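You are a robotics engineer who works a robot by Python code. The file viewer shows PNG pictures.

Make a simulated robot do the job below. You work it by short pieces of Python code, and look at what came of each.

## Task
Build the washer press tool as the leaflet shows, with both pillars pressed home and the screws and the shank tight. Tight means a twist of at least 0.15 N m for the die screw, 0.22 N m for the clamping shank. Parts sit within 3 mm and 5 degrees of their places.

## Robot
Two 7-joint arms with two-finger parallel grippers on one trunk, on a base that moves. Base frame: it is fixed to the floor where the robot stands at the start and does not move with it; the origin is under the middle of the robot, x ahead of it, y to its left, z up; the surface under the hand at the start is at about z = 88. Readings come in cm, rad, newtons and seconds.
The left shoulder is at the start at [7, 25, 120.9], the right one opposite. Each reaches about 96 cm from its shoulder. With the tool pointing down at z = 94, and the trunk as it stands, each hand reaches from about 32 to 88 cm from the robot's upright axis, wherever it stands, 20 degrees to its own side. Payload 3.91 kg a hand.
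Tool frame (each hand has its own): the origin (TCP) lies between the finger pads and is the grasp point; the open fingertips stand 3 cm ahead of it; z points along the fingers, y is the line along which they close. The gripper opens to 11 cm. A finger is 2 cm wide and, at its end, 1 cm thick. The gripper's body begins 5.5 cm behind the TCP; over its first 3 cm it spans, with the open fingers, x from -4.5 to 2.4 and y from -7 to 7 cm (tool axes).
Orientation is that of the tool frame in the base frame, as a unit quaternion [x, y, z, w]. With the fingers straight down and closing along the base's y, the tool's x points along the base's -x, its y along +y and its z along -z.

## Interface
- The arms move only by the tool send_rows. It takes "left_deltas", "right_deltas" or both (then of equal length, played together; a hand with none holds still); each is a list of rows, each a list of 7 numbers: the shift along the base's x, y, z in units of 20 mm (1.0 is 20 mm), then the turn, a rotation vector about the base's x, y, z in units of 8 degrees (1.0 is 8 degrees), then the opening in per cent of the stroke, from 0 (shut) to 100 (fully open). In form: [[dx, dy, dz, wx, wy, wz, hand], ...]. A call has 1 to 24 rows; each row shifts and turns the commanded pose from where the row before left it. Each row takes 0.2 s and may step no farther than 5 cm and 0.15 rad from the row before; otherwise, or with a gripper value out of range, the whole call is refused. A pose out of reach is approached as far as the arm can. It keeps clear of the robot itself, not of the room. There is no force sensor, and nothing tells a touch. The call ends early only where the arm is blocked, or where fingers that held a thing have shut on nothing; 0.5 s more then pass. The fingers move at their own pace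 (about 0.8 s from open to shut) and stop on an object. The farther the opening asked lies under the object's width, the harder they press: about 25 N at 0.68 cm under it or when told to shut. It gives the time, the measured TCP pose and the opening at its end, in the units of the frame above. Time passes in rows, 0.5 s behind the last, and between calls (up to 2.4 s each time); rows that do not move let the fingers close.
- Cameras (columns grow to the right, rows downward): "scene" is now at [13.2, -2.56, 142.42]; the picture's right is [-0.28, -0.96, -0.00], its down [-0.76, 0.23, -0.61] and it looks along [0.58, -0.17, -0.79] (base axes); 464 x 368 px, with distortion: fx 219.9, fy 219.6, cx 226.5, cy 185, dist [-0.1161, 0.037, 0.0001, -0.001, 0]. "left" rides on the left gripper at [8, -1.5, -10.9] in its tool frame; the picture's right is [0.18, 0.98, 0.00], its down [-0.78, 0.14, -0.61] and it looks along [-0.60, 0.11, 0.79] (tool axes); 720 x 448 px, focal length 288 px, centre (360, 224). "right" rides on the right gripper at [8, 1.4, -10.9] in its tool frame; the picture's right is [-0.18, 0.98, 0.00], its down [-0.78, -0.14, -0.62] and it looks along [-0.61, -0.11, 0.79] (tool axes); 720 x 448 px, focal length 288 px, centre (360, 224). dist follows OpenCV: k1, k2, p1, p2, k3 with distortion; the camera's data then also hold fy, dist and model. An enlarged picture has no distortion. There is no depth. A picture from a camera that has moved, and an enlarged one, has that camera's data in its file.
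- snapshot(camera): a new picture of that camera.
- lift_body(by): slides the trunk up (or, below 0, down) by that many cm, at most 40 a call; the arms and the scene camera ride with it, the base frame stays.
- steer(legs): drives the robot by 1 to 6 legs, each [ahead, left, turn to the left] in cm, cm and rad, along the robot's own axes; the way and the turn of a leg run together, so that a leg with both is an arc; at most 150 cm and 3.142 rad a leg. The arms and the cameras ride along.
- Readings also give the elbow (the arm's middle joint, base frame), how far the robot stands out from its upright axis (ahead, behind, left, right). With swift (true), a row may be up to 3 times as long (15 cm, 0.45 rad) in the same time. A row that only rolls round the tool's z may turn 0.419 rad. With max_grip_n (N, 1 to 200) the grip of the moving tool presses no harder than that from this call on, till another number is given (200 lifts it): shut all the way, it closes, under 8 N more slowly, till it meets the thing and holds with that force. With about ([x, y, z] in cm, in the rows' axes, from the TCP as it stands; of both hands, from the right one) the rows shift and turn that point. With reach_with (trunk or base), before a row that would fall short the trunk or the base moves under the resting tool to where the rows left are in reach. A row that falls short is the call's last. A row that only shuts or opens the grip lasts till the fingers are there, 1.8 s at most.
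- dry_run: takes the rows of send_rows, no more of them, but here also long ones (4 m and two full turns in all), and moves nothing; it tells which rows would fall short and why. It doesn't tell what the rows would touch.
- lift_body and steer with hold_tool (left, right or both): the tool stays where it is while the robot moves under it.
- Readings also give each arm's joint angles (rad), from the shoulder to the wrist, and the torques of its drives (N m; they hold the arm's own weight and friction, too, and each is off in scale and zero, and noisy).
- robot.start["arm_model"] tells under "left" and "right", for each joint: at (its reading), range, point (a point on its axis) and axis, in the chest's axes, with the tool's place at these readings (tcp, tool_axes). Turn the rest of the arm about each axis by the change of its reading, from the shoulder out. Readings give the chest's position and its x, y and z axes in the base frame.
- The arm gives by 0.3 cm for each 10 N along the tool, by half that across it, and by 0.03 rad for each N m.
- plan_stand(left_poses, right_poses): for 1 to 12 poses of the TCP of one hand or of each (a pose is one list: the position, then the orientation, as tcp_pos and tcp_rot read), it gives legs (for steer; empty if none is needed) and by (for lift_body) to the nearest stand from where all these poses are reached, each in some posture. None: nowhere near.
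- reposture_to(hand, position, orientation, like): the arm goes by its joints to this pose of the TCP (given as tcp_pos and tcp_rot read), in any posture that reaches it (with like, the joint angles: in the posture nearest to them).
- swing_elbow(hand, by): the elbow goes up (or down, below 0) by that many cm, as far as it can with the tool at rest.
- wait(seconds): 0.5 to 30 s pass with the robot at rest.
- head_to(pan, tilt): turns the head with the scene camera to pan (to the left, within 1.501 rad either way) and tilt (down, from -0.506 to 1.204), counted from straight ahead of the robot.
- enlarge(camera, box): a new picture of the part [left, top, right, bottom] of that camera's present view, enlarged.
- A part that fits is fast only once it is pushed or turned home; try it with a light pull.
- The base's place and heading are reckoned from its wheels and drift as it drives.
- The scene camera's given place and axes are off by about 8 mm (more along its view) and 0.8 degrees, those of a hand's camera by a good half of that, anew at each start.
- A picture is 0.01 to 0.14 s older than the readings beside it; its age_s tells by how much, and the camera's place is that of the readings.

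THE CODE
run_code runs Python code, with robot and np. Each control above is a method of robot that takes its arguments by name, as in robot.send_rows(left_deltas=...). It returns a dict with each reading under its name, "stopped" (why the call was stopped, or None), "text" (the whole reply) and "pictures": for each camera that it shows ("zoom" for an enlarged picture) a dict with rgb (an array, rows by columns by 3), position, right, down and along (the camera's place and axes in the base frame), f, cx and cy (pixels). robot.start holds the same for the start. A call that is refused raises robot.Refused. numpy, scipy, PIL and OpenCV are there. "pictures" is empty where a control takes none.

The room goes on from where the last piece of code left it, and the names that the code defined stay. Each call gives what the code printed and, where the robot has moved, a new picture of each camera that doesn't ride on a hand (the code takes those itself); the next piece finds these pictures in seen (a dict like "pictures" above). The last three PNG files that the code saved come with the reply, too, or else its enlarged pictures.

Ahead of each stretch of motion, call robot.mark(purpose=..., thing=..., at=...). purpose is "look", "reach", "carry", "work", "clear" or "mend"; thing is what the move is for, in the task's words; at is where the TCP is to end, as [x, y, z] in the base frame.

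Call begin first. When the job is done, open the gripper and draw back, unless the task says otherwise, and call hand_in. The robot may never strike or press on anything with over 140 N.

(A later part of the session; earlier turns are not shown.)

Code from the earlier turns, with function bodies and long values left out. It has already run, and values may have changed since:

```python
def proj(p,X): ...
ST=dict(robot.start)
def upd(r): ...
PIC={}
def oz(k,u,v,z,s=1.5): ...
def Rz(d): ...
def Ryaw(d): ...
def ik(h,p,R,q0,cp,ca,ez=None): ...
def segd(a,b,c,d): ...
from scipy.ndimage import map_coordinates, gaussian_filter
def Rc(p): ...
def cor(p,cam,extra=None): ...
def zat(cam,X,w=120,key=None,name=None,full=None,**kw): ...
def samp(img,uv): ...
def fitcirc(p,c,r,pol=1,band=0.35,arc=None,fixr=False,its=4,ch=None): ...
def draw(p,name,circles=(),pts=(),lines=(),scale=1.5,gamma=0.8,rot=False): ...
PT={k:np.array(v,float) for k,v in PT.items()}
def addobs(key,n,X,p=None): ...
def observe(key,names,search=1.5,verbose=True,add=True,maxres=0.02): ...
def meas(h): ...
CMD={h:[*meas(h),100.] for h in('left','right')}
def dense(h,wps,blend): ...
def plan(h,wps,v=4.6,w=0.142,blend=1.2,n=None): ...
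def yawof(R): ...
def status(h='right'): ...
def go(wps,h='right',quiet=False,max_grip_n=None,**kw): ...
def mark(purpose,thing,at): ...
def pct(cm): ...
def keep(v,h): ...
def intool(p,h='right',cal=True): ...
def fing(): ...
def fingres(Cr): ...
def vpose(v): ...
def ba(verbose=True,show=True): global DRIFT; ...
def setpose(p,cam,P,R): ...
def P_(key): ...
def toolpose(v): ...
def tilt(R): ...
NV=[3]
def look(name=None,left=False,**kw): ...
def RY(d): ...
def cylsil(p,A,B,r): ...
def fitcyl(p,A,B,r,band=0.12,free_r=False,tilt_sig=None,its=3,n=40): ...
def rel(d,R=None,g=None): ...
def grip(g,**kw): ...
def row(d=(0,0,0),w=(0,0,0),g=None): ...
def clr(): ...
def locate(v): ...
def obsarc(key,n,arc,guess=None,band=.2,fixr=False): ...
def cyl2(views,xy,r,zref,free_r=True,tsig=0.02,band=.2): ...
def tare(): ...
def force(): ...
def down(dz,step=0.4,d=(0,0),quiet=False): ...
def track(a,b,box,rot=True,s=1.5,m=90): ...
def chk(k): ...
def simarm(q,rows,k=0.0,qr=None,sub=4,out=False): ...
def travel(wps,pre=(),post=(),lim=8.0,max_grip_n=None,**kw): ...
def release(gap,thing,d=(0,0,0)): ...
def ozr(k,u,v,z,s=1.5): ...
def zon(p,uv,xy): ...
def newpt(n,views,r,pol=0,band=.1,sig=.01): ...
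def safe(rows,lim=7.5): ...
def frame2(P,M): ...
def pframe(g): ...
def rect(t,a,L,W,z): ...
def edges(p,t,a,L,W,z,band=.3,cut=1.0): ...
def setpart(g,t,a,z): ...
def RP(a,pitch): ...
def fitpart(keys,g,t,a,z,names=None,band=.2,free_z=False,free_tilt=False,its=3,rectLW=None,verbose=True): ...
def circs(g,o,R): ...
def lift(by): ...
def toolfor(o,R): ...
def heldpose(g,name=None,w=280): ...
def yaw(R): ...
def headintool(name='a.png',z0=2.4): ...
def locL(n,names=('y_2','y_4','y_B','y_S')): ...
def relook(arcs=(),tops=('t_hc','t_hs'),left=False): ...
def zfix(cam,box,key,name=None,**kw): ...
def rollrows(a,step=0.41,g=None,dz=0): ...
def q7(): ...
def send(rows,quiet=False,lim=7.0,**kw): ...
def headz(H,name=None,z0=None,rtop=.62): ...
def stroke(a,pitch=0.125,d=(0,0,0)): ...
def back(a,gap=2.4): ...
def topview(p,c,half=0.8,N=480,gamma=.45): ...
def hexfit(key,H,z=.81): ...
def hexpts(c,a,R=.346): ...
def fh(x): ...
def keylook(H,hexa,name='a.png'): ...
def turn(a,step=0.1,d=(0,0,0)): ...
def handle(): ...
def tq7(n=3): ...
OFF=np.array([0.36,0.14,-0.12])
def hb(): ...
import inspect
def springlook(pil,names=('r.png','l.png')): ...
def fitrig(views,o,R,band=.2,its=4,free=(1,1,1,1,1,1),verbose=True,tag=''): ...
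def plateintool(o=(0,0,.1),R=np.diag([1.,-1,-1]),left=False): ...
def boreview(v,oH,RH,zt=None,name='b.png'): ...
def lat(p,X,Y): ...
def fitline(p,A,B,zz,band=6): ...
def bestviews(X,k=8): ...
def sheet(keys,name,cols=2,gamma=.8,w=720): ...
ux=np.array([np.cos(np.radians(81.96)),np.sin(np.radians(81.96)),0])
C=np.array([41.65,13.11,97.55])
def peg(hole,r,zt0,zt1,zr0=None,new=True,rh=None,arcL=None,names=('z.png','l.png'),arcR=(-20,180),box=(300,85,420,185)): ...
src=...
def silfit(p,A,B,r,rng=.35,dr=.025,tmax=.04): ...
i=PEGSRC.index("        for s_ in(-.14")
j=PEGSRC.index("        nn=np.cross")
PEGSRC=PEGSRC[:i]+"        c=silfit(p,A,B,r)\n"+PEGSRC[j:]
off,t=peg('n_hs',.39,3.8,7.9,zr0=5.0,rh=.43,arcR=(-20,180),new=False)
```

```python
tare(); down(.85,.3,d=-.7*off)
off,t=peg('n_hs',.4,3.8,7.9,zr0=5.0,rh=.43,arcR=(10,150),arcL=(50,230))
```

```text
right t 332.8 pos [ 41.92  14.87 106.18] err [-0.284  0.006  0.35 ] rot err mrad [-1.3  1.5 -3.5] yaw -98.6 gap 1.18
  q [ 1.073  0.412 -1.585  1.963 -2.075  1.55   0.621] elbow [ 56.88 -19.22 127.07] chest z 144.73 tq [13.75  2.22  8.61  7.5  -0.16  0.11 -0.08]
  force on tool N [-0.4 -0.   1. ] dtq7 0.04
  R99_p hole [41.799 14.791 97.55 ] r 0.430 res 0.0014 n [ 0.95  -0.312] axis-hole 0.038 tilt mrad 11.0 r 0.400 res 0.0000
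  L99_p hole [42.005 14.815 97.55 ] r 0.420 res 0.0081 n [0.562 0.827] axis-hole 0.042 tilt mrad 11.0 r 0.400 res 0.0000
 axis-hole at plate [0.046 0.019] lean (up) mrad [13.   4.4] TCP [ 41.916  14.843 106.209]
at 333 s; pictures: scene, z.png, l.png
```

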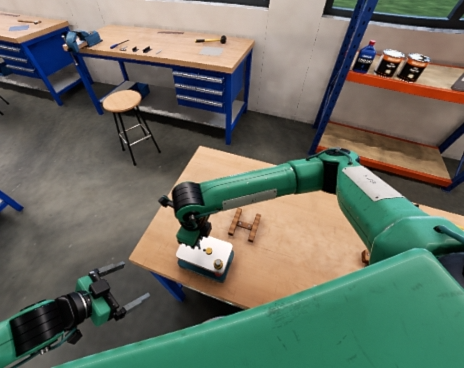

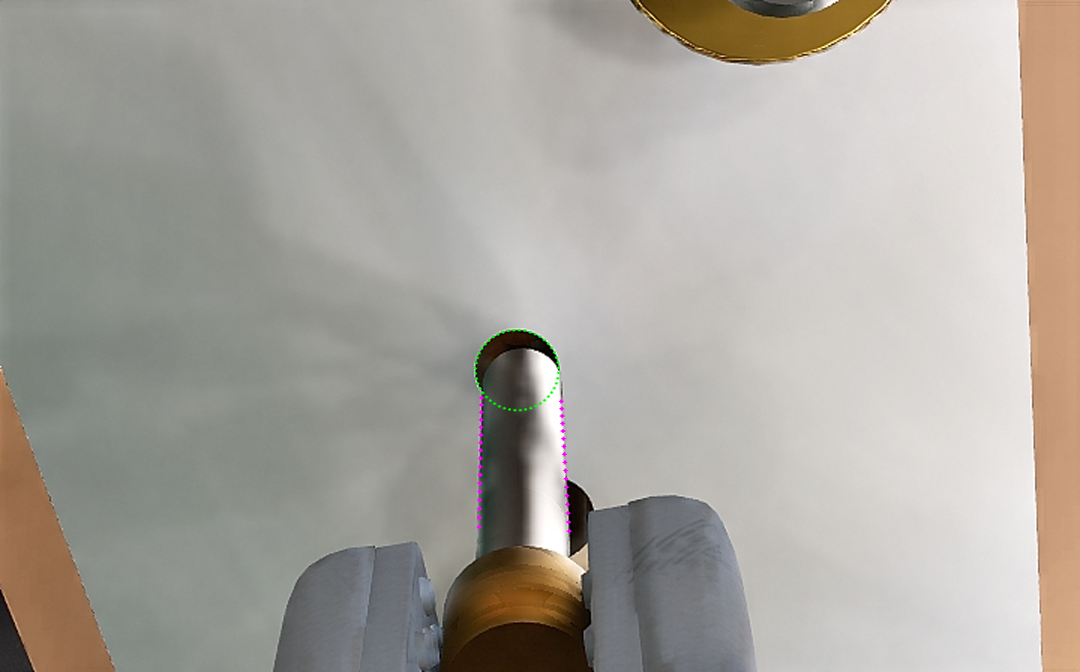

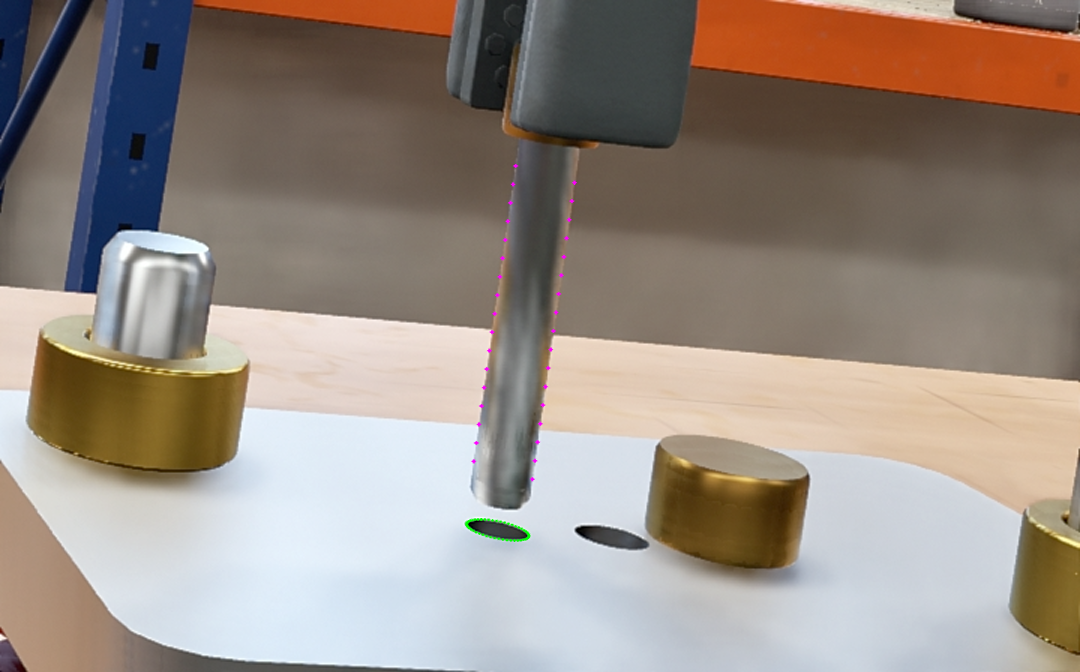

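```python
F=down(1.2,.25,d=-.7*off)
look(left=True); n=NV[0]; zat('left',[*C[:2],99],w=150,name='l0.png',rot=True,gamma=.75)
assert ST['right_tcp_pos'][2]-CMD['right'][0][2]<.42 and F[2]<4
dz=np.array([.5,.8,.8,.7,.45,.35,.3,.25]); dz*=(ST['right_tcp_pos'][2]-100.95)/dz.sum()
send({'right':[row((-.007*d,-.004*d,-d)) for d in dz]}); force()
v=look('r.png',left=True); n=NV[0]; zat('left',[*C[:2],97],w=150,key=f'L{n}_s',name='l.png',rot=True,gamma=.75);
```

```text
right t 334.1 pos [ 41.9   14.73 104.97] err [-0.271 -0.12   0.34 ] rot err mrad [ 0.2  2.8 -3.5] yaw -98.6 gap 1.18
  q [ 1.058  0.412 -1.597  1.948 -2.094  1.529  0.614] elbow [ 56.79 -19.52 126.35] chest z 144.73 tq [13.21  2.23  8.87  7.93  0.06  0.3  -0.05]
  force on tool N [ 0.3  1.1 -0.3] dtq7 0.07
right t 336.0 pos [ 41.91  14.81 100.79] err [-0.233 -0.024  0.18 ] rot err mrad [-2.6  3.  -3.5] yaw -98.6 gap 1.18
  q [ 1.009  0.401 -1.634  1.881 -2.154  1.471  0.588] elbow [ 55.55 -19.09 124.7 ] chest z 144.73 tq [13.75  1.27  8.89  7.92 -0.22  0.19 -0.07]
  force on tool N [ 0.3 -0.3 -0. ] dtq7 0.05
at 336 s; pictures: scene, l0.png, r.png, l.png
```

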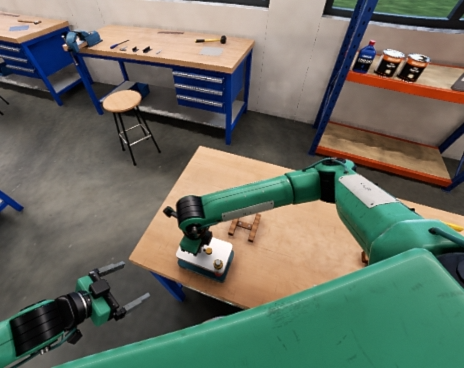

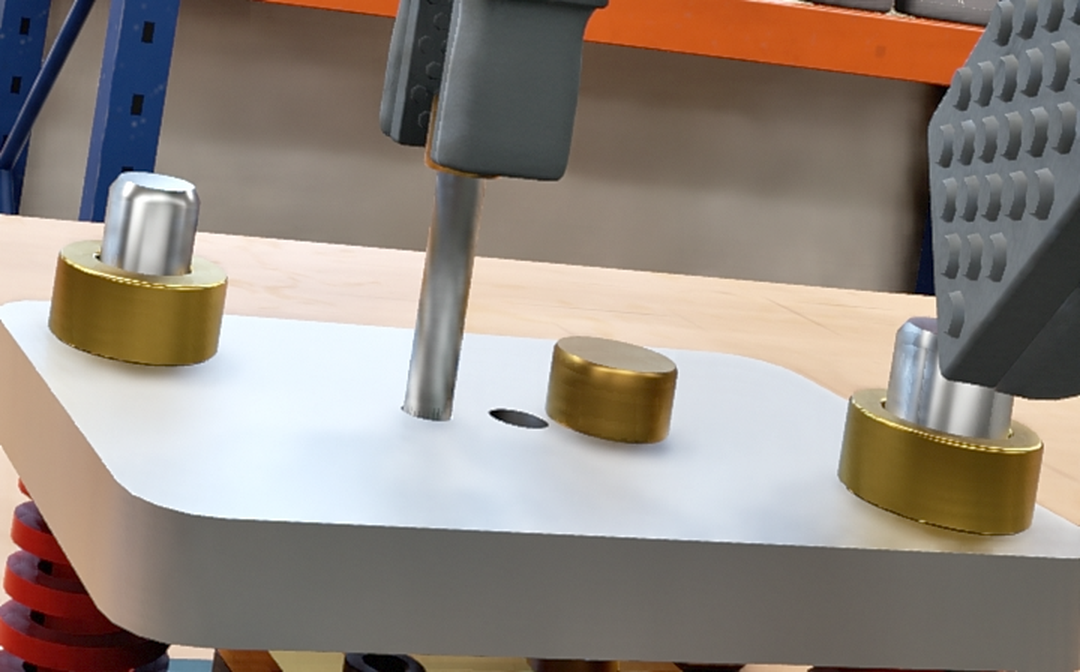

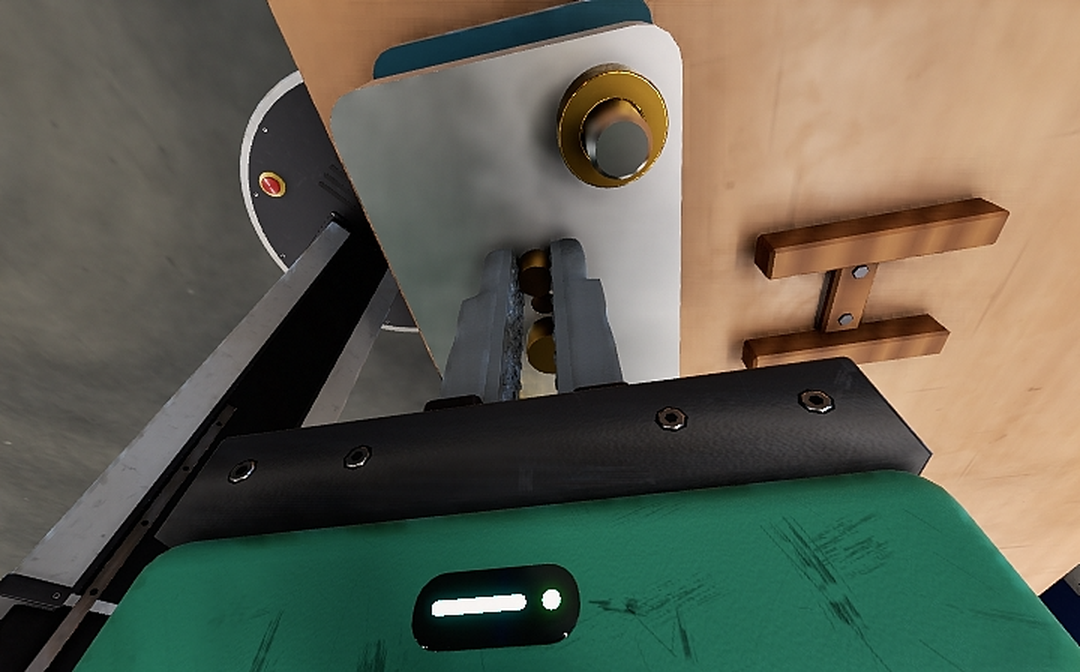

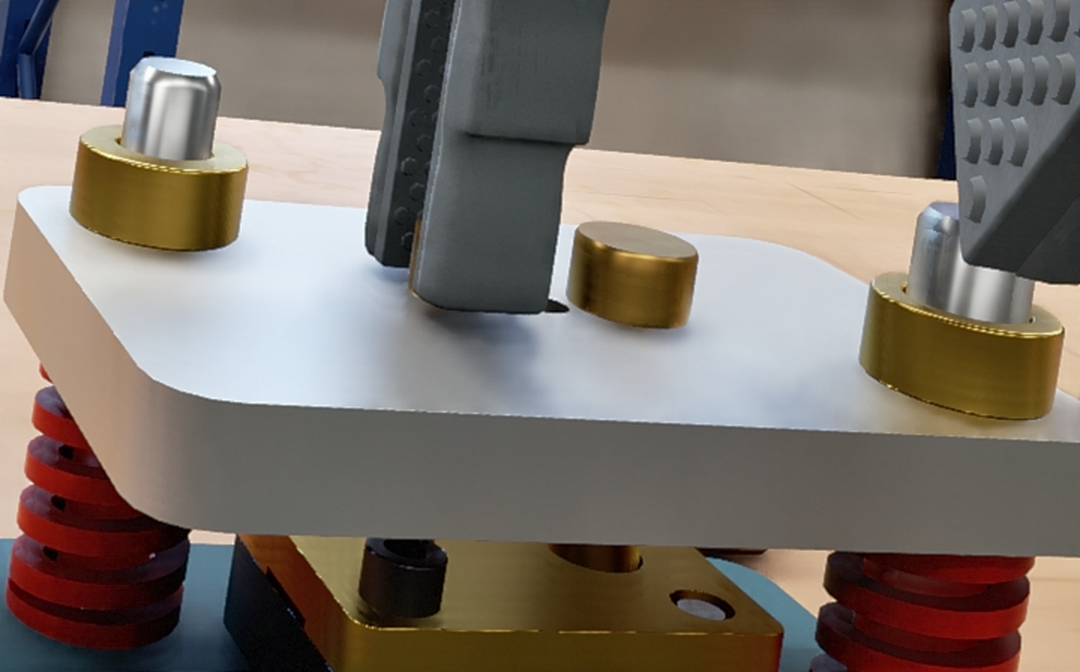

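```python
Pt,Rt=toolpose(v)
zat('left',Pt+[0,-2,7],w=220,key=f'L{n}_g'); p=P_(f'L{n}_g')
def box(x0,x1,y0,y1,zz): return [Pt+Rt@np.array(c) for c in[(x0,y0,zz),(x1,y0,zz),(x1,y1,zz),(x0,y1,zz),(x0,y0,zz)]]
draw(p,'l.png',lines=[box(-4.5,-2.4,-1.5,1.5,-5.5),box(-4.5,-2.4,-1.5,1.5,-8.5)],rot=True,gamma=.6)
zat('scene',[64.8,-65,97],w=90,name='s.png',key='Sx_k'); ps=cor(PIC['Sx_k'],'scene')
kd=np.array([np.cos(np.radians(82)),np.sin(np.radians(82)),0]); K=np.array([64.34,-69.28,103.4])
draw(ps,'s.png',[(PT['k_top'],1.05)],lines=[[K-4.5*kd,K+4.5*kd]],scale=2);
```

```text
at 336 s; pictures: l.png, s.png
```

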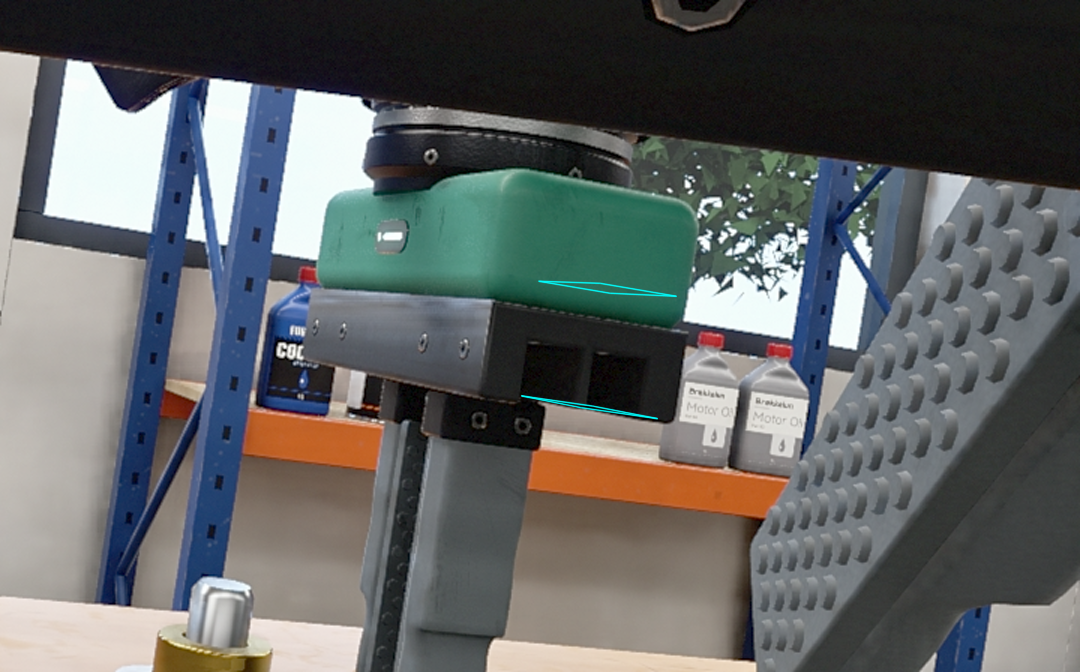

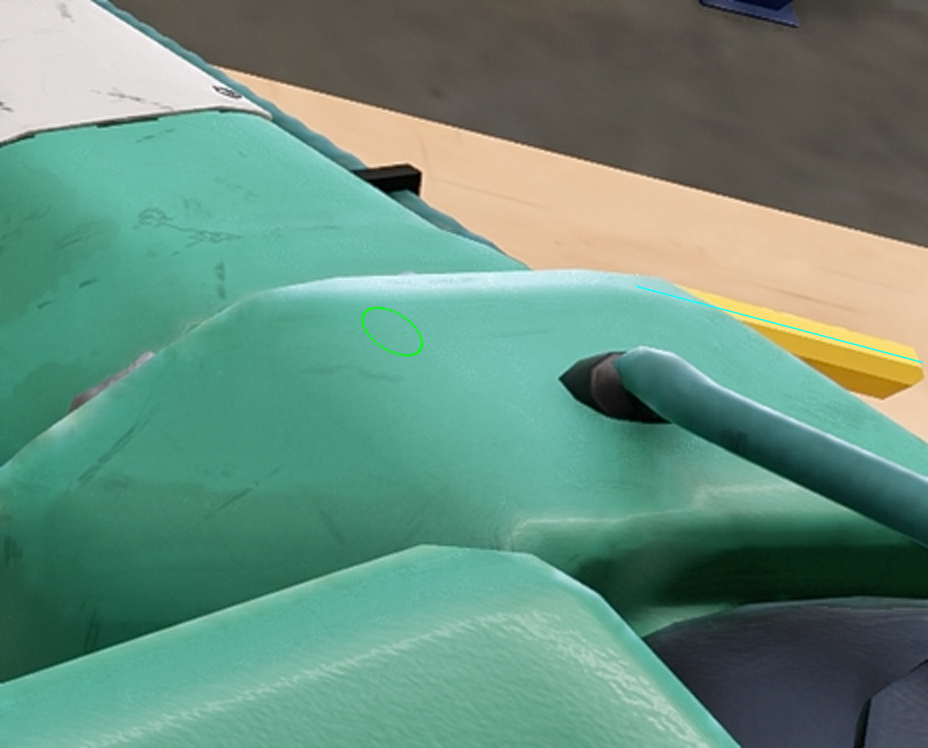

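```python
L=[]
for i in range(30,70):
    if f'L{i}' in PIC and f'R{i}' in PIC:
        P1,R1=toolpose(f'R{i}'); L.append((i,round(float(yawof(R1))),round(float(P1[2]),1)))
print(L)
c=sorted(L,key=lambda l:min(abs((l[1]-a+180)%360-180) for a in(53,-127))+ (50 if l[2]>106 else 0))[:2]; ims=[]
for i,_,_ in c:
    Pt,Rt=toolpose(f'R{i}'); p=P_(f'L{i}')
    a=draw(p,None,lines=[box(-4.5,-2.4,-1.5,1.5,-5.5),box(-4.5,-2.4,-1.5,1.5,-8.5)],scale=4,gamma=.6); u=(proj(p,Pt+[0,0,6])*4).astype(int); ims.append(a[max(0,u[1]-250):u[1]+250,max(0,u[0]-350):u[0]+350][::-1,::-1])
print(c); sheet(ims,'a.png',gamma=1)
```

```text
[(31, 95, 96.9), (32, 134, 96.8), (33, 95, 96.8), (39, 100, 100.3), (40, 100, 100.3), (50, 32, 106.9), (51, 47, 105.9), (52, 46, 105.9), (53, 46, 105.8), (54, 42, 105.8), (55, 47, 105.8), (56, -17, 105.8), (57, -52, 105.7), (58, -77, 105.8), (59, -103, 105.5), (60, -124, 105.3), (61, 121, 105.3), (62, 4, 105.9), (63, 4, 105.9), (64, 4, 105.4), (65, 69, 105.9), (66, 69, 105.6), (67, 52, 105.4), (68, -98, 104.9)]
[(67, 52, 105.4), (60, -124, 105.3)]
at 336 s; pictures: a.png
```

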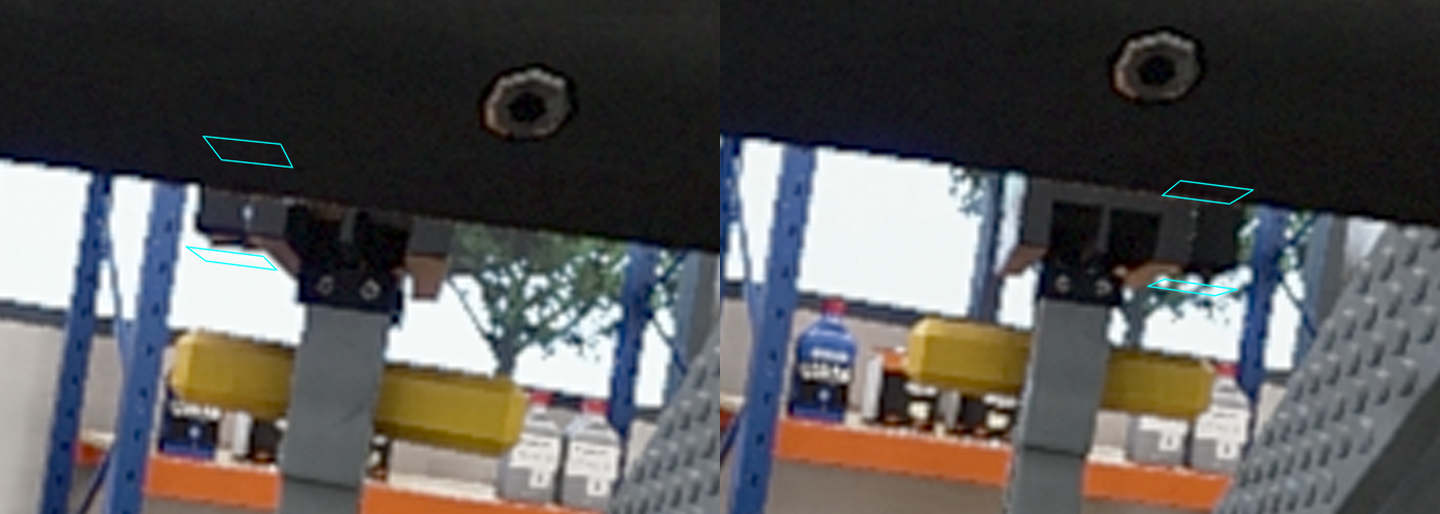

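```python
release(3.0,'small punch')
G=np.array([*PT['k_top'][:2],98.2]); mark('reach','clamping shank',G); p0=CMD['right'][0]; O2=np.array([.29,.12,-.15])
travel([(p0+[0,0,5],None,None),(np.array([53,-8,106.]),None,None),(np.array([62,-45,106.]),None,pct(4.6)),(G+O2+[0,0,6],None,None),(G+O2+[0,0,2.6],None,None)],blend=1.5)
v=look('r.png',left=True); z=zfix('right',[280,105,440,215],v+'_s'); pt=intool(z); zt=ST['right_tcp_pos'][2]
f=fitcirc(pt,[0,0,zt-97.05],1.05,0,band=.25); print('top',f['c'],f['r'],f['res'])
h=fitcirc(pt,[0,0,zt-93.4],2.5,0,band=.4,arc=(-130,130)); print('flange',h['c'],h['r'],h['res'])
draw(pt,'z.png',[(f['c'],f['r']),(h['c'],h['r'])]); zat('left',[*C[:2],97],w=150,name='l.png',rot=True,gamma=.75,key=f'L{NV[0]}_s');
```

```text
rows 21 pred q [ 0.989  1.654 -1.83   1.286 -1.21   0.794 -1.462] elbow [ 38. -58. 145.] [ 39. -57. 146.] min clearance 20.1 end [31.  21.4] [31.3 21.6]
right t 341.9 pos [ 65.51 -60.83 100.84] err [-0.312 -0.07   0.19 ] rot err mrad [ 2.6 -3.   2.2] yaw -98.3 gap 4.46
  q [ 0.949  1.658 -1.794  1.297 -1.208  0.785 -1.461] elbow [ 38.33 -58.34 145.51] chest z 145.0 tq [ 1.75 15.66  6.58 -1.3  -0.07  0.15  0.02]
top [-0.018 -0.019  3.79 ] 1.0478272841344327 0.0016530636953427935
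flange [ 0.03  -0.011  7.44 ] 2.671190451980947 0.00506977385794416
at 342 s; pictures: scene, r.png, z.png, l.png
```

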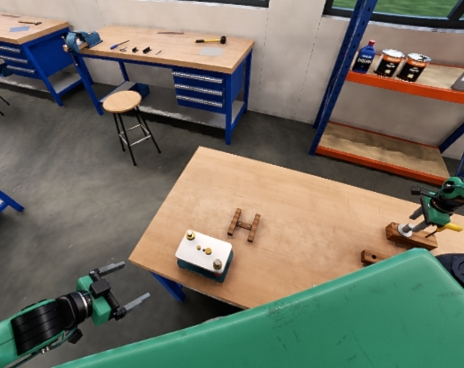

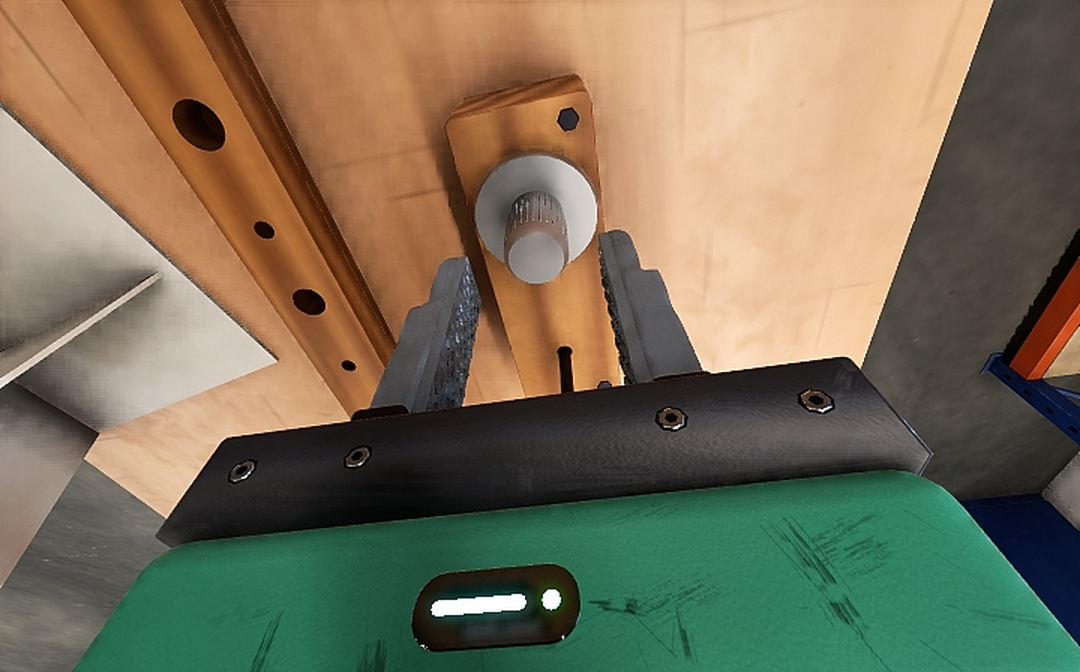

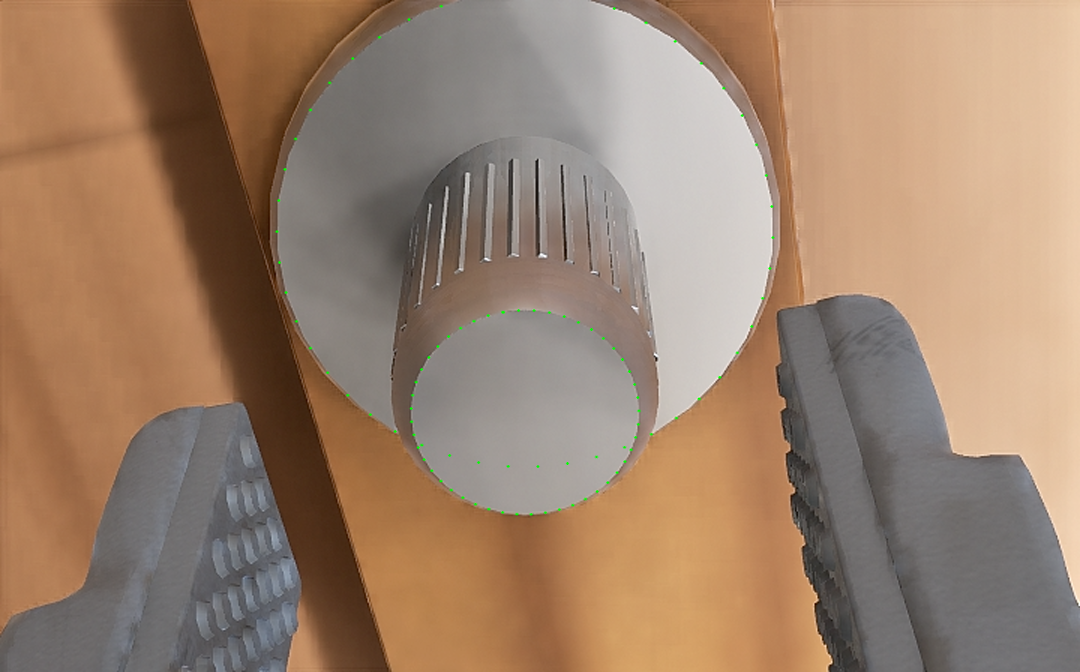

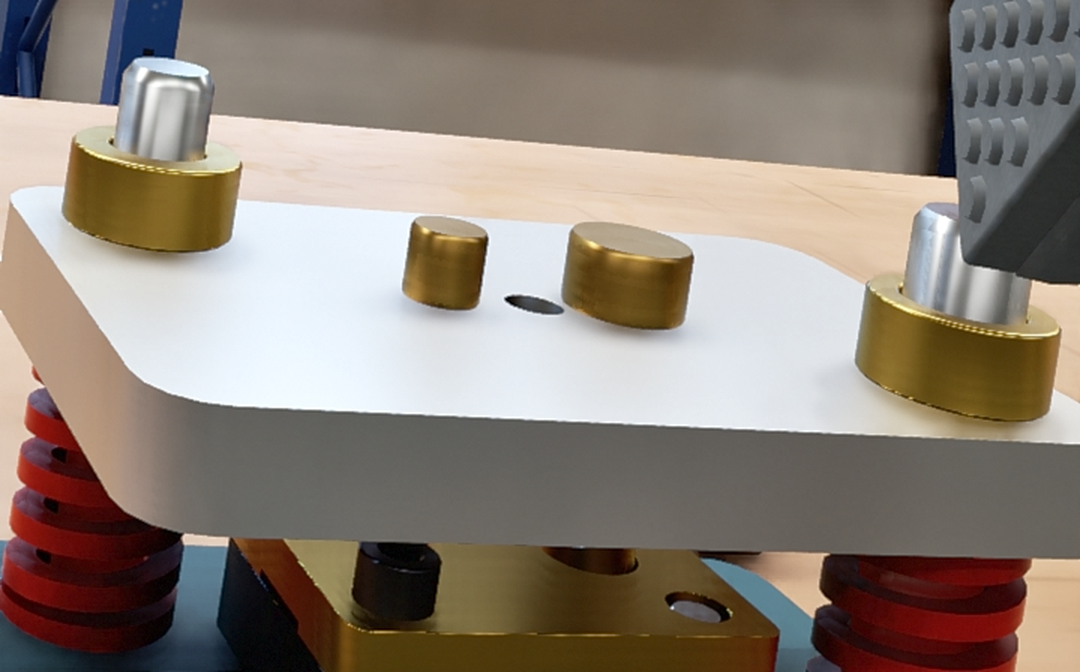

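```python
tare()
send({'right':[row((0,-.02,-.8)),row((0,0,-1.2)),row((0,0,-.62)),row(g=0)]},max_grip_n=200); force()
print('gap',ST['right_finger_gap'])
def shankintool(zs=None,name='z.png',new=True,left=False):
    v=look(left=left) if new else 'R%d'%NV[0]; z=zfix('right',[275,105,445,225],v+'_s'); pt=intool(z)
    f=fitcirc(pt,[0,0,zs],1.05,0,band=.25); h=fitcirc(pt,[0,0,zs+3.65],2.67,0,band=.2,arc=(-55,55),fixr=True)
    print(' top',f['c'],'r %.3f res %.4f'%(f['r'],f['res']),'flange',h['c'],'res %.4f'%h['res']); draw(pt,name,[(f['c'],f['r']),(h['c'],h['r'])]); return f['c'],h['c']
ZS=ST['right_tcp_pos'][2]-97.05; shankintool(ZS)
zat('scene',[64.8,-63,100],w=80,name='s.png')
T=np.array([*C[:2],108.]); p0=CMD['right'][0]
for yy in(90,100):
    wps=[(p0+[0,0,5],None,None),(np.array([63,-50,107.]),RY(-88),None),(np.array([56,-20,110.5]),RY(0),None),(T+OFF+[0,0,2.5],RY(yy),None),(T+OFF,None,None)]
    rows=plan('right',wps,blend=1.5); safe(rows); q1=simarm(ST['right_joint angles'],rows)[0]
    q2,lg=simarm(q1,[row((0,0,-3.5))]+[row(w=(0,0,-.4))]*13); print(q2,lg[-4:].round(1))
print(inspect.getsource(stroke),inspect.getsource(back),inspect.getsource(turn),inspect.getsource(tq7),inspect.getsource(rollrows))
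```

```text
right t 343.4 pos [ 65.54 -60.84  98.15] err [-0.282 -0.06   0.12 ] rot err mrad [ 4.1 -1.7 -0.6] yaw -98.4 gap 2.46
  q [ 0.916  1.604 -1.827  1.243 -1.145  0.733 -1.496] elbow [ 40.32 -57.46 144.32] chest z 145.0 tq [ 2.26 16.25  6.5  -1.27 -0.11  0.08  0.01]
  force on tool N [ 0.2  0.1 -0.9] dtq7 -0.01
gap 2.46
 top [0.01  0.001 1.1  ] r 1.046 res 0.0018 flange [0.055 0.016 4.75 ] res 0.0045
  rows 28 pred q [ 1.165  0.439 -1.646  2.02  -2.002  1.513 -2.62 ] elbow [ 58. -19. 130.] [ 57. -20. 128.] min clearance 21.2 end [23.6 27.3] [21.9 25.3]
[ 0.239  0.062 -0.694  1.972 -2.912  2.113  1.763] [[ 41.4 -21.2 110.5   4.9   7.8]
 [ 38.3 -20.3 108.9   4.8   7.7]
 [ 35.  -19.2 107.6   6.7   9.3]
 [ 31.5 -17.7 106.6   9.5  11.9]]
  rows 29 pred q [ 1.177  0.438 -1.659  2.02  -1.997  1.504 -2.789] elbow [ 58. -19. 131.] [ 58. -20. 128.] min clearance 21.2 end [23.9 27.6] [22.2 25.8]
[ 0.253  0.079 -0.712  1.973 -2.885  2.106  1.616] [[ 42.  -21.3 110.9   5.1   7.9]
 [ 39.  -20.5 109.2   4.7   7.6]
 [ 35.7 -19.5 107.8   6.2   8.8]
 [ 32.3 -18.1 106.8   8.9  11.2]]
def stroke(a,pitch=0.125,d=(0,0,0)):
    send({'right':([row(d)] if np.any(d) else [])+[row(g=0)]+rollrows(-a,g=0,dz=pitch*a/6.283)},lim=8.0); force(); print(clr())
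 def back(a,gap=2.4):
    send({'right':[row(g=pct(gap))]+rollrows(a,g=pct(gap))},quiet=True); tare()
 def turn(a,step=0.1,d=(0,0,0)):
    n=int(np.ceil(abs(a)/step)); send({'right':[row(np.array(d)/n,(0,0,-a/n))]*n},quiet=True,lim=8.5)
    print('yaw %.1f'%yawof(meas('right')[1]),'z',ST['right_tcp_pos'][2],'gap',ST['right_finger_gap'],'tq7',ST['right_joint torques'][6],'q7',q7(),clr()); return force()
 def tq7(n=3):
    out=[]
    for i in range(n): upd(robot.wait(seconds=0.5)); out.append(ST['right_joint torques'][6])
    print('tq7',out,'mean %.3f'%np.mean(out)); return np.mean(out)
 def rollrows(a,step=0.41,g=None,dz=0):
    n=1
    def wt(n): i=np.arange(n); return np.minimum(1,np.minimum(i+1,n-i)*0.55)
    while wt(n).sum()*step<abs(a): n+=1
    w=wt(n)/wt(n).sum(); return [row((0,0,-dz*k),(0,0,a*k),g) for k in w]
at 343 s; pictures: scene, z.png, s.png
```

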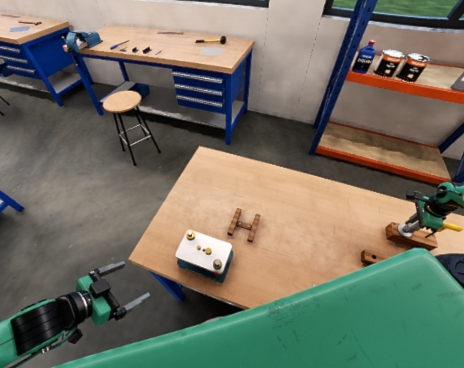

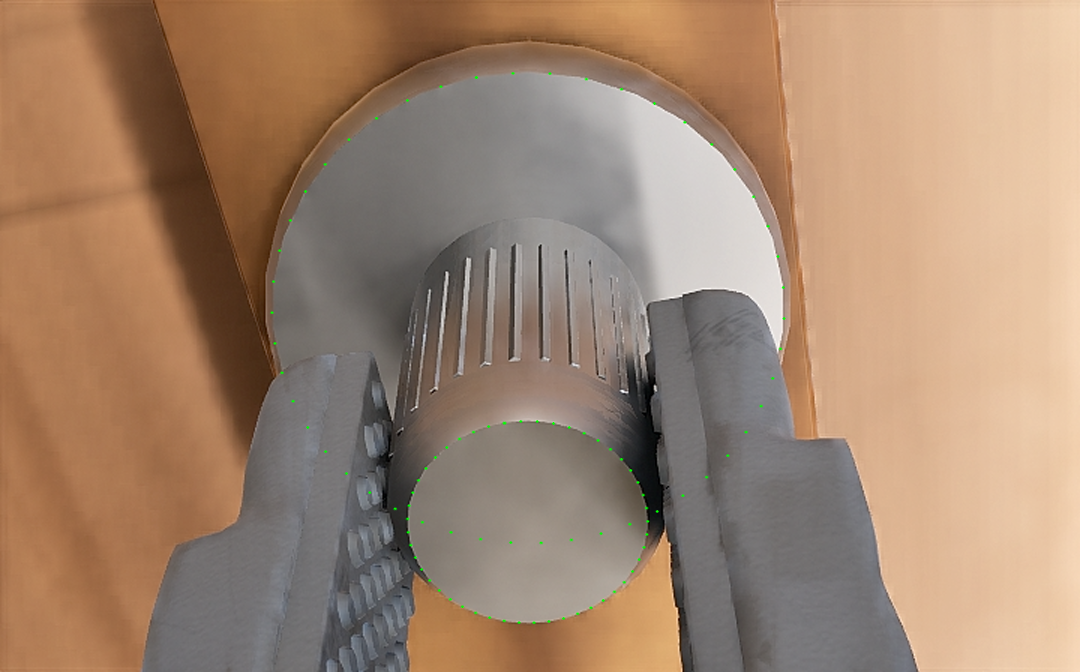

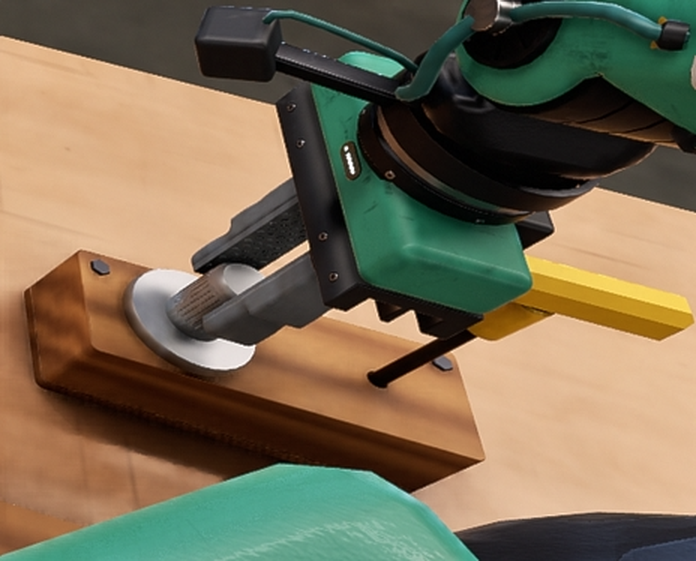

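```python
mark('carry','clamping shank',[*C[:2],105])
wps=[(p0+[0,0,5],None,None),(np.array([63,-50,107.]),RY(-88),None),(np.array([56,-20,110.5]),RY(0),None),(T+OFF+[0,0,2.5],RY(92),None),(T+OFF+[0,0,.5],None,None)]
travel(wps,blend=1.5)
r=robot.swing_elbow(hand='right',by=round(141-ST['right_elbow'][2],1)); upd(r); print(r['stopped']); status()
q2,lg=simarm(ST['right_joint angles'],[row((0,0,-3.5))]+[row(w=(0,0,-.4))]*13); print(q2,lg[-4:].round(1))
v=look('r.png',left=True); n=NV[0]; zat('left',[*C[:2],101],w=150,name='l.png',rot=True,gamma=.75,key=f'L{n}_s'); shankintool(ZS,new=False);
```

```text
rows 28 pred q [ 1.174  0.439 -1.643  2.026 -1.993  1.518 -2.651] elbow [ 58. -19. 131.] [ 57. -20. 128.] min clearance 21.2 end [23.8 27.6] [22.1 25.6]
right t 351.2 pos [ 41.73  13.21 108.48] err [-0.28 -0.04  0.1 ] rot err mrad [ 2.8  2.9 -6.6] yaw 91.6 gap 2.46
  q [ 1.206  0.445 -1.679  2.04  -1.988  1.484 -2.628] elbow [ 58.93 -19.36 131.65] chest z 144.74 tq [15.15  2.23  9.56  7.13 -0.1   0.1  -0.01]
None
right t 352.3 pos [ 41.75  13.34 108.46] err [-0.26  0.09  0.08] rot err mrad [ 2.8  2.9 -6.6] yaw 91.6 gap 2.46
  q [ 1.489  0.375 -1.981  2.04  -1.855  1.215 -2.527] elbow [ 60.8  -16.   141.16] chest z 144.75 tq [15.27  2.41  9.81  5.31  0.06  0.32 -0.03]
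[ 0.722  0.4   -1.238  1.992 -2.308  1.794  2.308] [[ 54.6 -21.3 122.8  17.6  20.5]
 [ 53.3 -21.6 120.9  16.   18.7]
 [ 51.8 -21.9 119.1  14.1  16.7]
 [ 50.1 -22.1 117.1  12.1  14.6]]
 top [0.015 0.001 1.1  ] r 1.047 res 0.0036 flange [0.059 0.015 4.75 ] res 0.0037
at 352 s; pictures: scene, r.png, l.png, z.png
```

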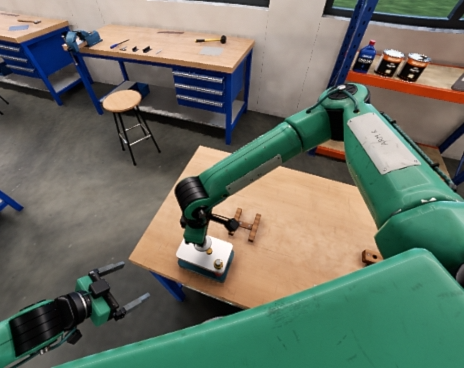

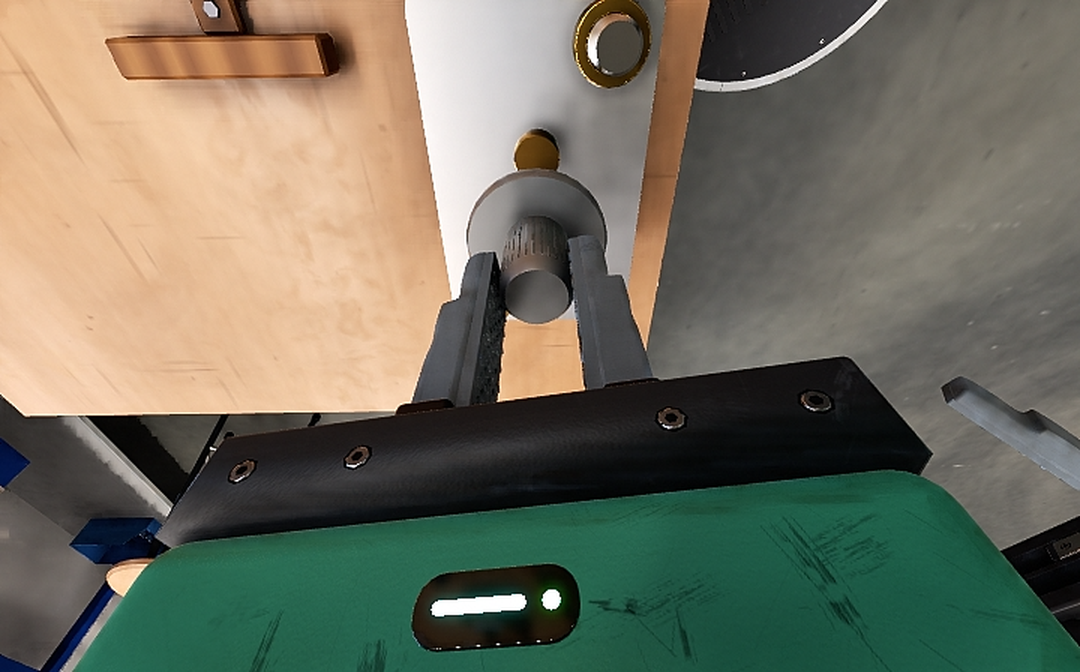

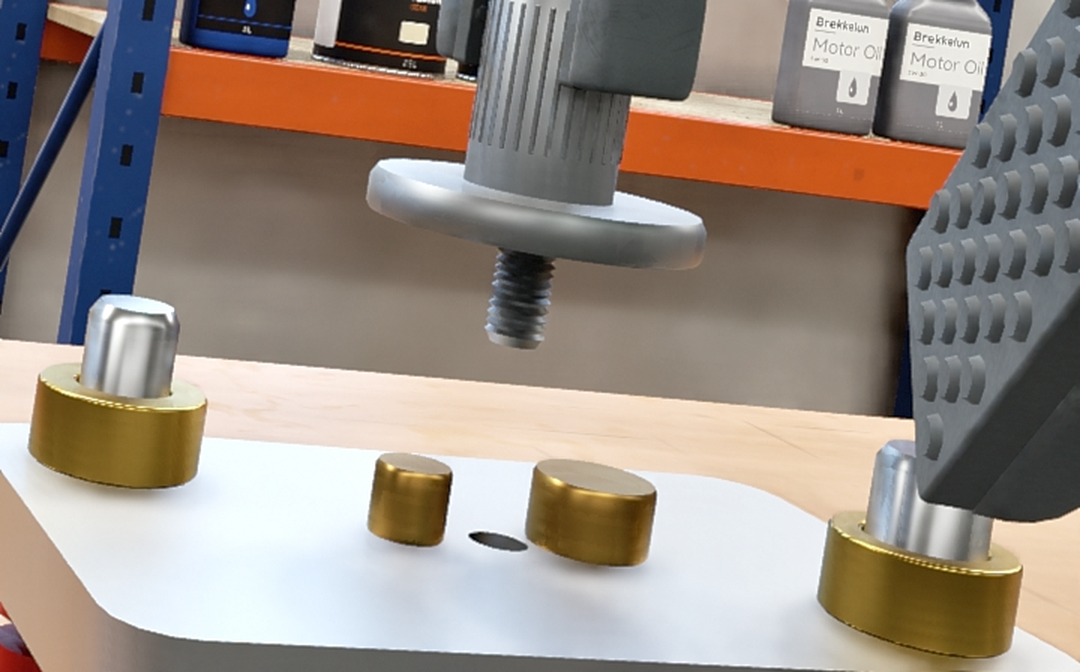

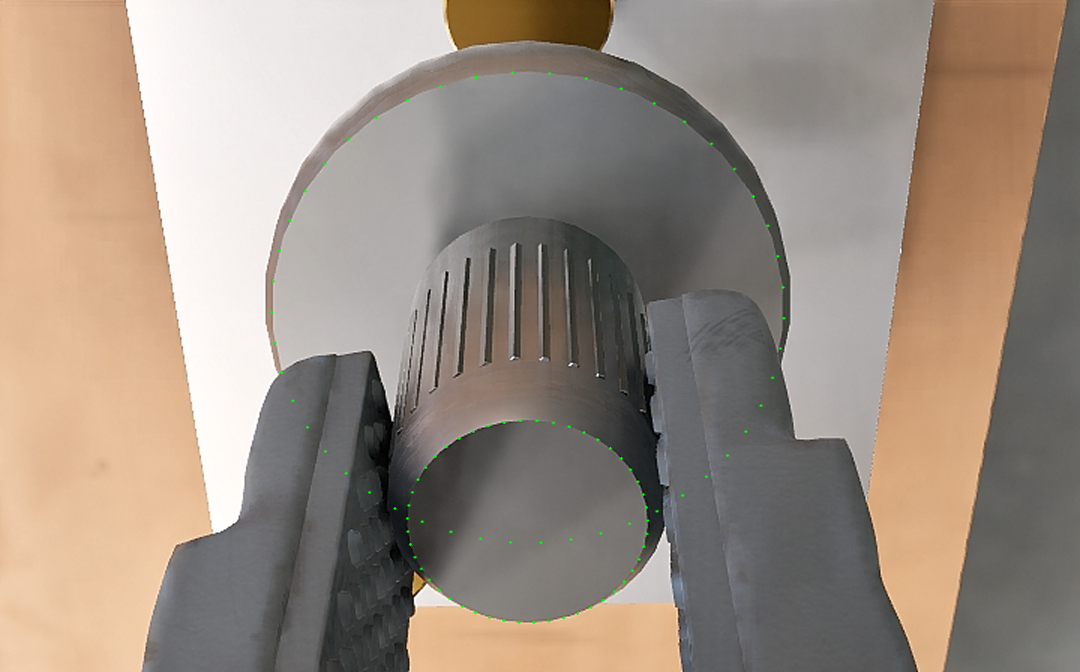

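```python
def shanklook(new=True,hole=True,zs=None,draws=True):
    if new: look(left=True)
    n=NV[0]; v='R%d'%n; zs=ZS if zs is None else zs; Pt,Rt=toolpose(v)
    a=zfix('right',[255,0,465,131],v+'_a'); b=zfix('right',[275,105,445,225],v+'_s'); pa,pb=P_(v+'_a'),P_(v+'_s')
    FA=[('l',(-6,5.2,0),(-1,5.2,0)),('l',(-6,-5.2,0),(-1,-5.2,0)),('c',(-6,3,100.37-97.55),.8,(0,360)),('c',(-1.7,0,1.2),1.005,(120,240))]
    FBb=[('l',(0,5.2,0),(4,5.2,0)),('l',(0,-5.2,0),(4,-5.2,0))]
    o,R=fitrig([(pa,FA[:3] if Pt[2]<106.5 else FA),(pb,FBb)],C,Rz(81.96),band=.3,its=5,free=(1,1,1,0,0,1),tag=' plate')
    tp=fitcirc(pb,Pt-[0,0,zs],1.05,0,band=.25); yw=yawof(Rt)+180; fl=fitcirc(pb,Pt-[0,0,zs+3.75],2.685,0,band=.2,arc=(yw-55,yw+55),fixr=True)
    e=np.cross([0,0,1],o-pa['position']); e/=np.linalg.norm(e); print(' right: top-hole',(tp['c']-o)[:2],'flange-hole',(fl['c']-o)[:2],'TCP',Pt)
    tipR=fl['c']+(fl['c']-tp['c'])*2.5/3.75; dR=(tipR-o)@e
    zat('left',C+[0,0,2.6],w=120,key=f'L{n}_p'); p=P_(f'L{n}_p'); cs=[]; est=[]
    for x_,r_ in((-1.7,1.05),(1.7,.65)):
        c=silfit(p,C+x_*ux+[0,0,.25],C+x_*ux+[0,0,.95],r_,tmax=.001,dr=.03); est.append(c['A']-x_*ux); cs+=list(c['P'][::10])
    e2=np.cross([0,0,1],C-p['position']); e2/=np.linalg.norm(e2); hL=[(x-C)@e2 for x in est]
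    if hole: f=fitcirc(p,C+np.mean(hL)*e2,.5,1,band=.25); hL.append((f['c']-C)@e2)
    z1=Pt[2]-zs; st=silfit(p,[*C[:2],max(z1-6.1,97.7)],[*C[:2],z1-5.2],.48,tmax=.001,dr=.04); fg=silfit(p,[*C[:2],z1-4.4],[*C[:2],z1-3.95],2.78,tmax=.001,dr=.06); sh=silfit(p,[*C[:2],z1-3.6],[*C[:2],z1-2.4],1.25,tmax=.001,dr=.04)
    sL=[(x['A']-C)@e2 for x in(st,fg,sh)]; print(' left: hole',np.round(hL,3),'stub,flange,shank',np.round(sL,3),'r',st['r'].round(3),fg['r'].round(3),sh['r'].round(3))
    off=np.linalg.solve([e[:2],e2[:2]],[dR,np.mean(sL[:2])-np.mean(hL)]); print(' dR %.3f'%dR,e[:2],'tip-hole',off)
    if draws:
        draw(p,'l.png',pts=cs+[x for c in(st,fg,sh) for x in c['P'][::10]],rot=True); draw(pa,'z.png',[(o+R@f_[1],f_[2]) for f_ in FA[2:]],lines=[[o+R@f_[1],o+R@f_[2]] for f_ in FA[:2]])
    return off
off=shanklook(new=False)
```

```text
plate o [41.648 13.197 97.619] yaw 81.93 normal mrad [0. 0.] res [-0.    -0.002  0.039 -0.007  0.    -0.002]
 right: top-hole [0.11  0.116] flange-hole [0.097 0.128] TCP [ 41.761  13.324 108.524]
 left: hole [0.158 0.158 0.118] stub,flange,shank [0.342 0.346 0.346] r 0.44 2.82 1.27
 dR -0.068 [-0.99   0.141] tip-hole [0.094 0.179]
at 352 s; pictures: l.png, z.png
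```

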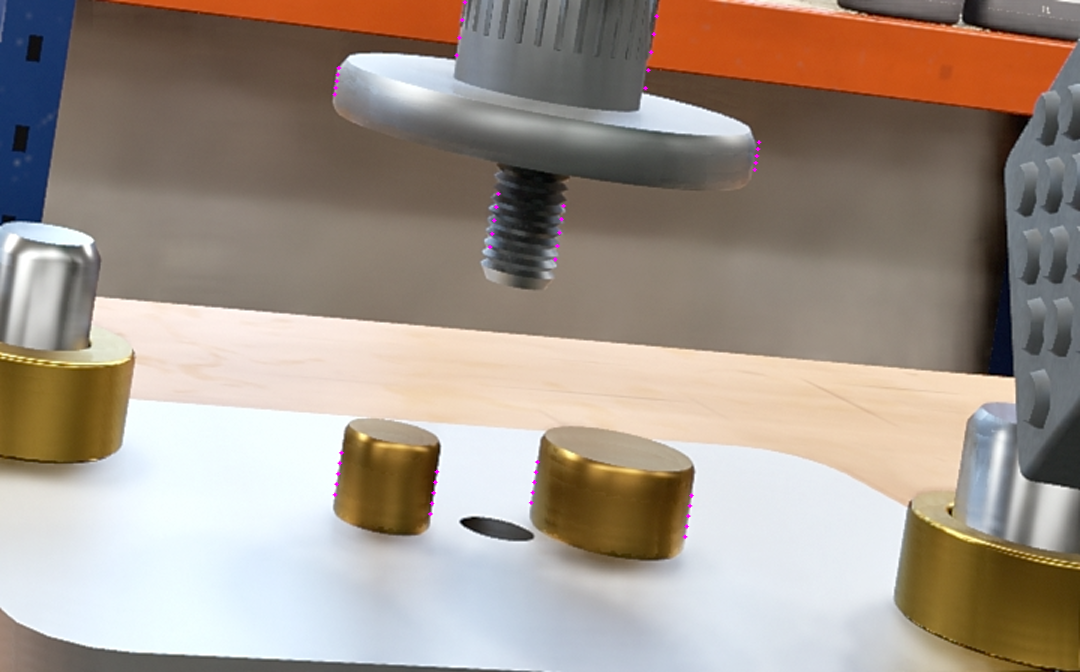

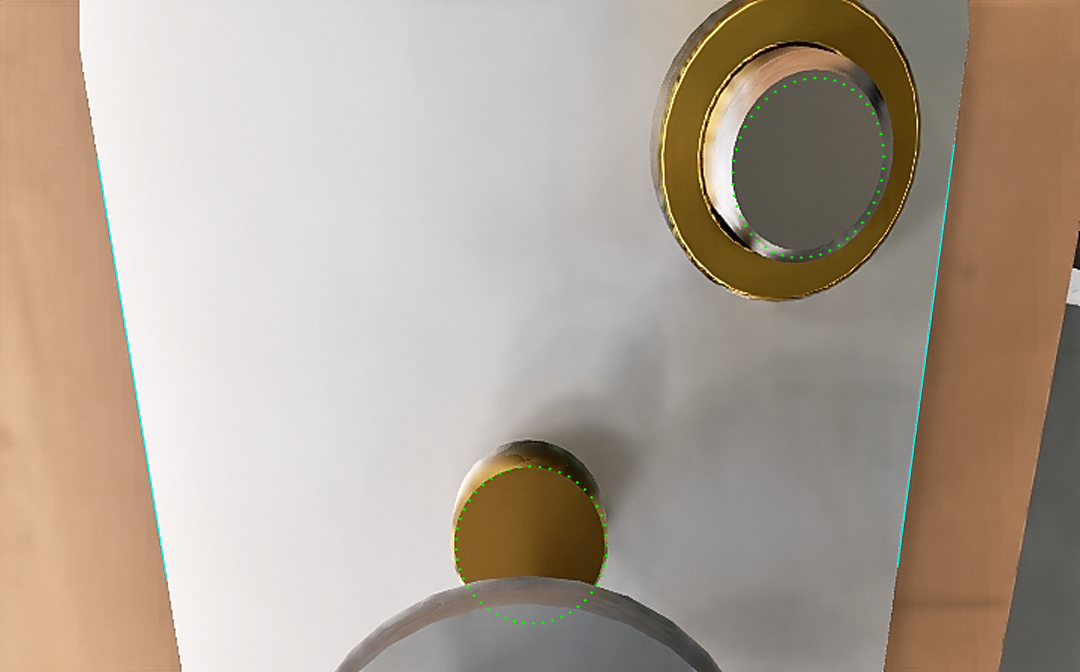

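```python
tare()
send({'right':[row((-.05,-.09,-.5)),row((0,0,-.8)),row((0,0,-.7)),row((0,0,-.5)),row((0,0,-.35)),row((0,0,-.25))]}); force()
off=shanklook()
```

```text
right t 353.8 pos [ 41.61  13.07 105.45] err [-0.35 -0.09  0.17] rot err mrad [ 2.8  2.9 -6.6] yaw 91.6 gap 2.46
  q [ 1.438  0.365 -2.012  2.004 -1.913  1.185 -2.525] elbow [ 60.2  -15.64 138.89] chest z 144.76 tq [15.57  1.75  9.25  5.63 -0.15  0.14 -0.06]
  force on tool N [ 0.5 -0.4  0.9] dtq7 -0.03
 plate o [41.629 13.129 97.522] yaw 81.94 normal mrad [0. 0.] res [-0.005 -0.002  0.001  0.    -0.001]
 right: top-hole [-0.006 -0.02 ] flange-hole [ 0.088 -0.079] TCP [ 41.629  13.12  105.378]
 left: hole [0.126 0.158 0.126] stub,flange,shank [0.13  0.126 0.098] r 0.465 2.81 1.255
 dR -0.166 [-0.988  0.152] tip-hole [ 0.149 -0.124]
at 354 s; pictures: scene, l.png, z.png
```

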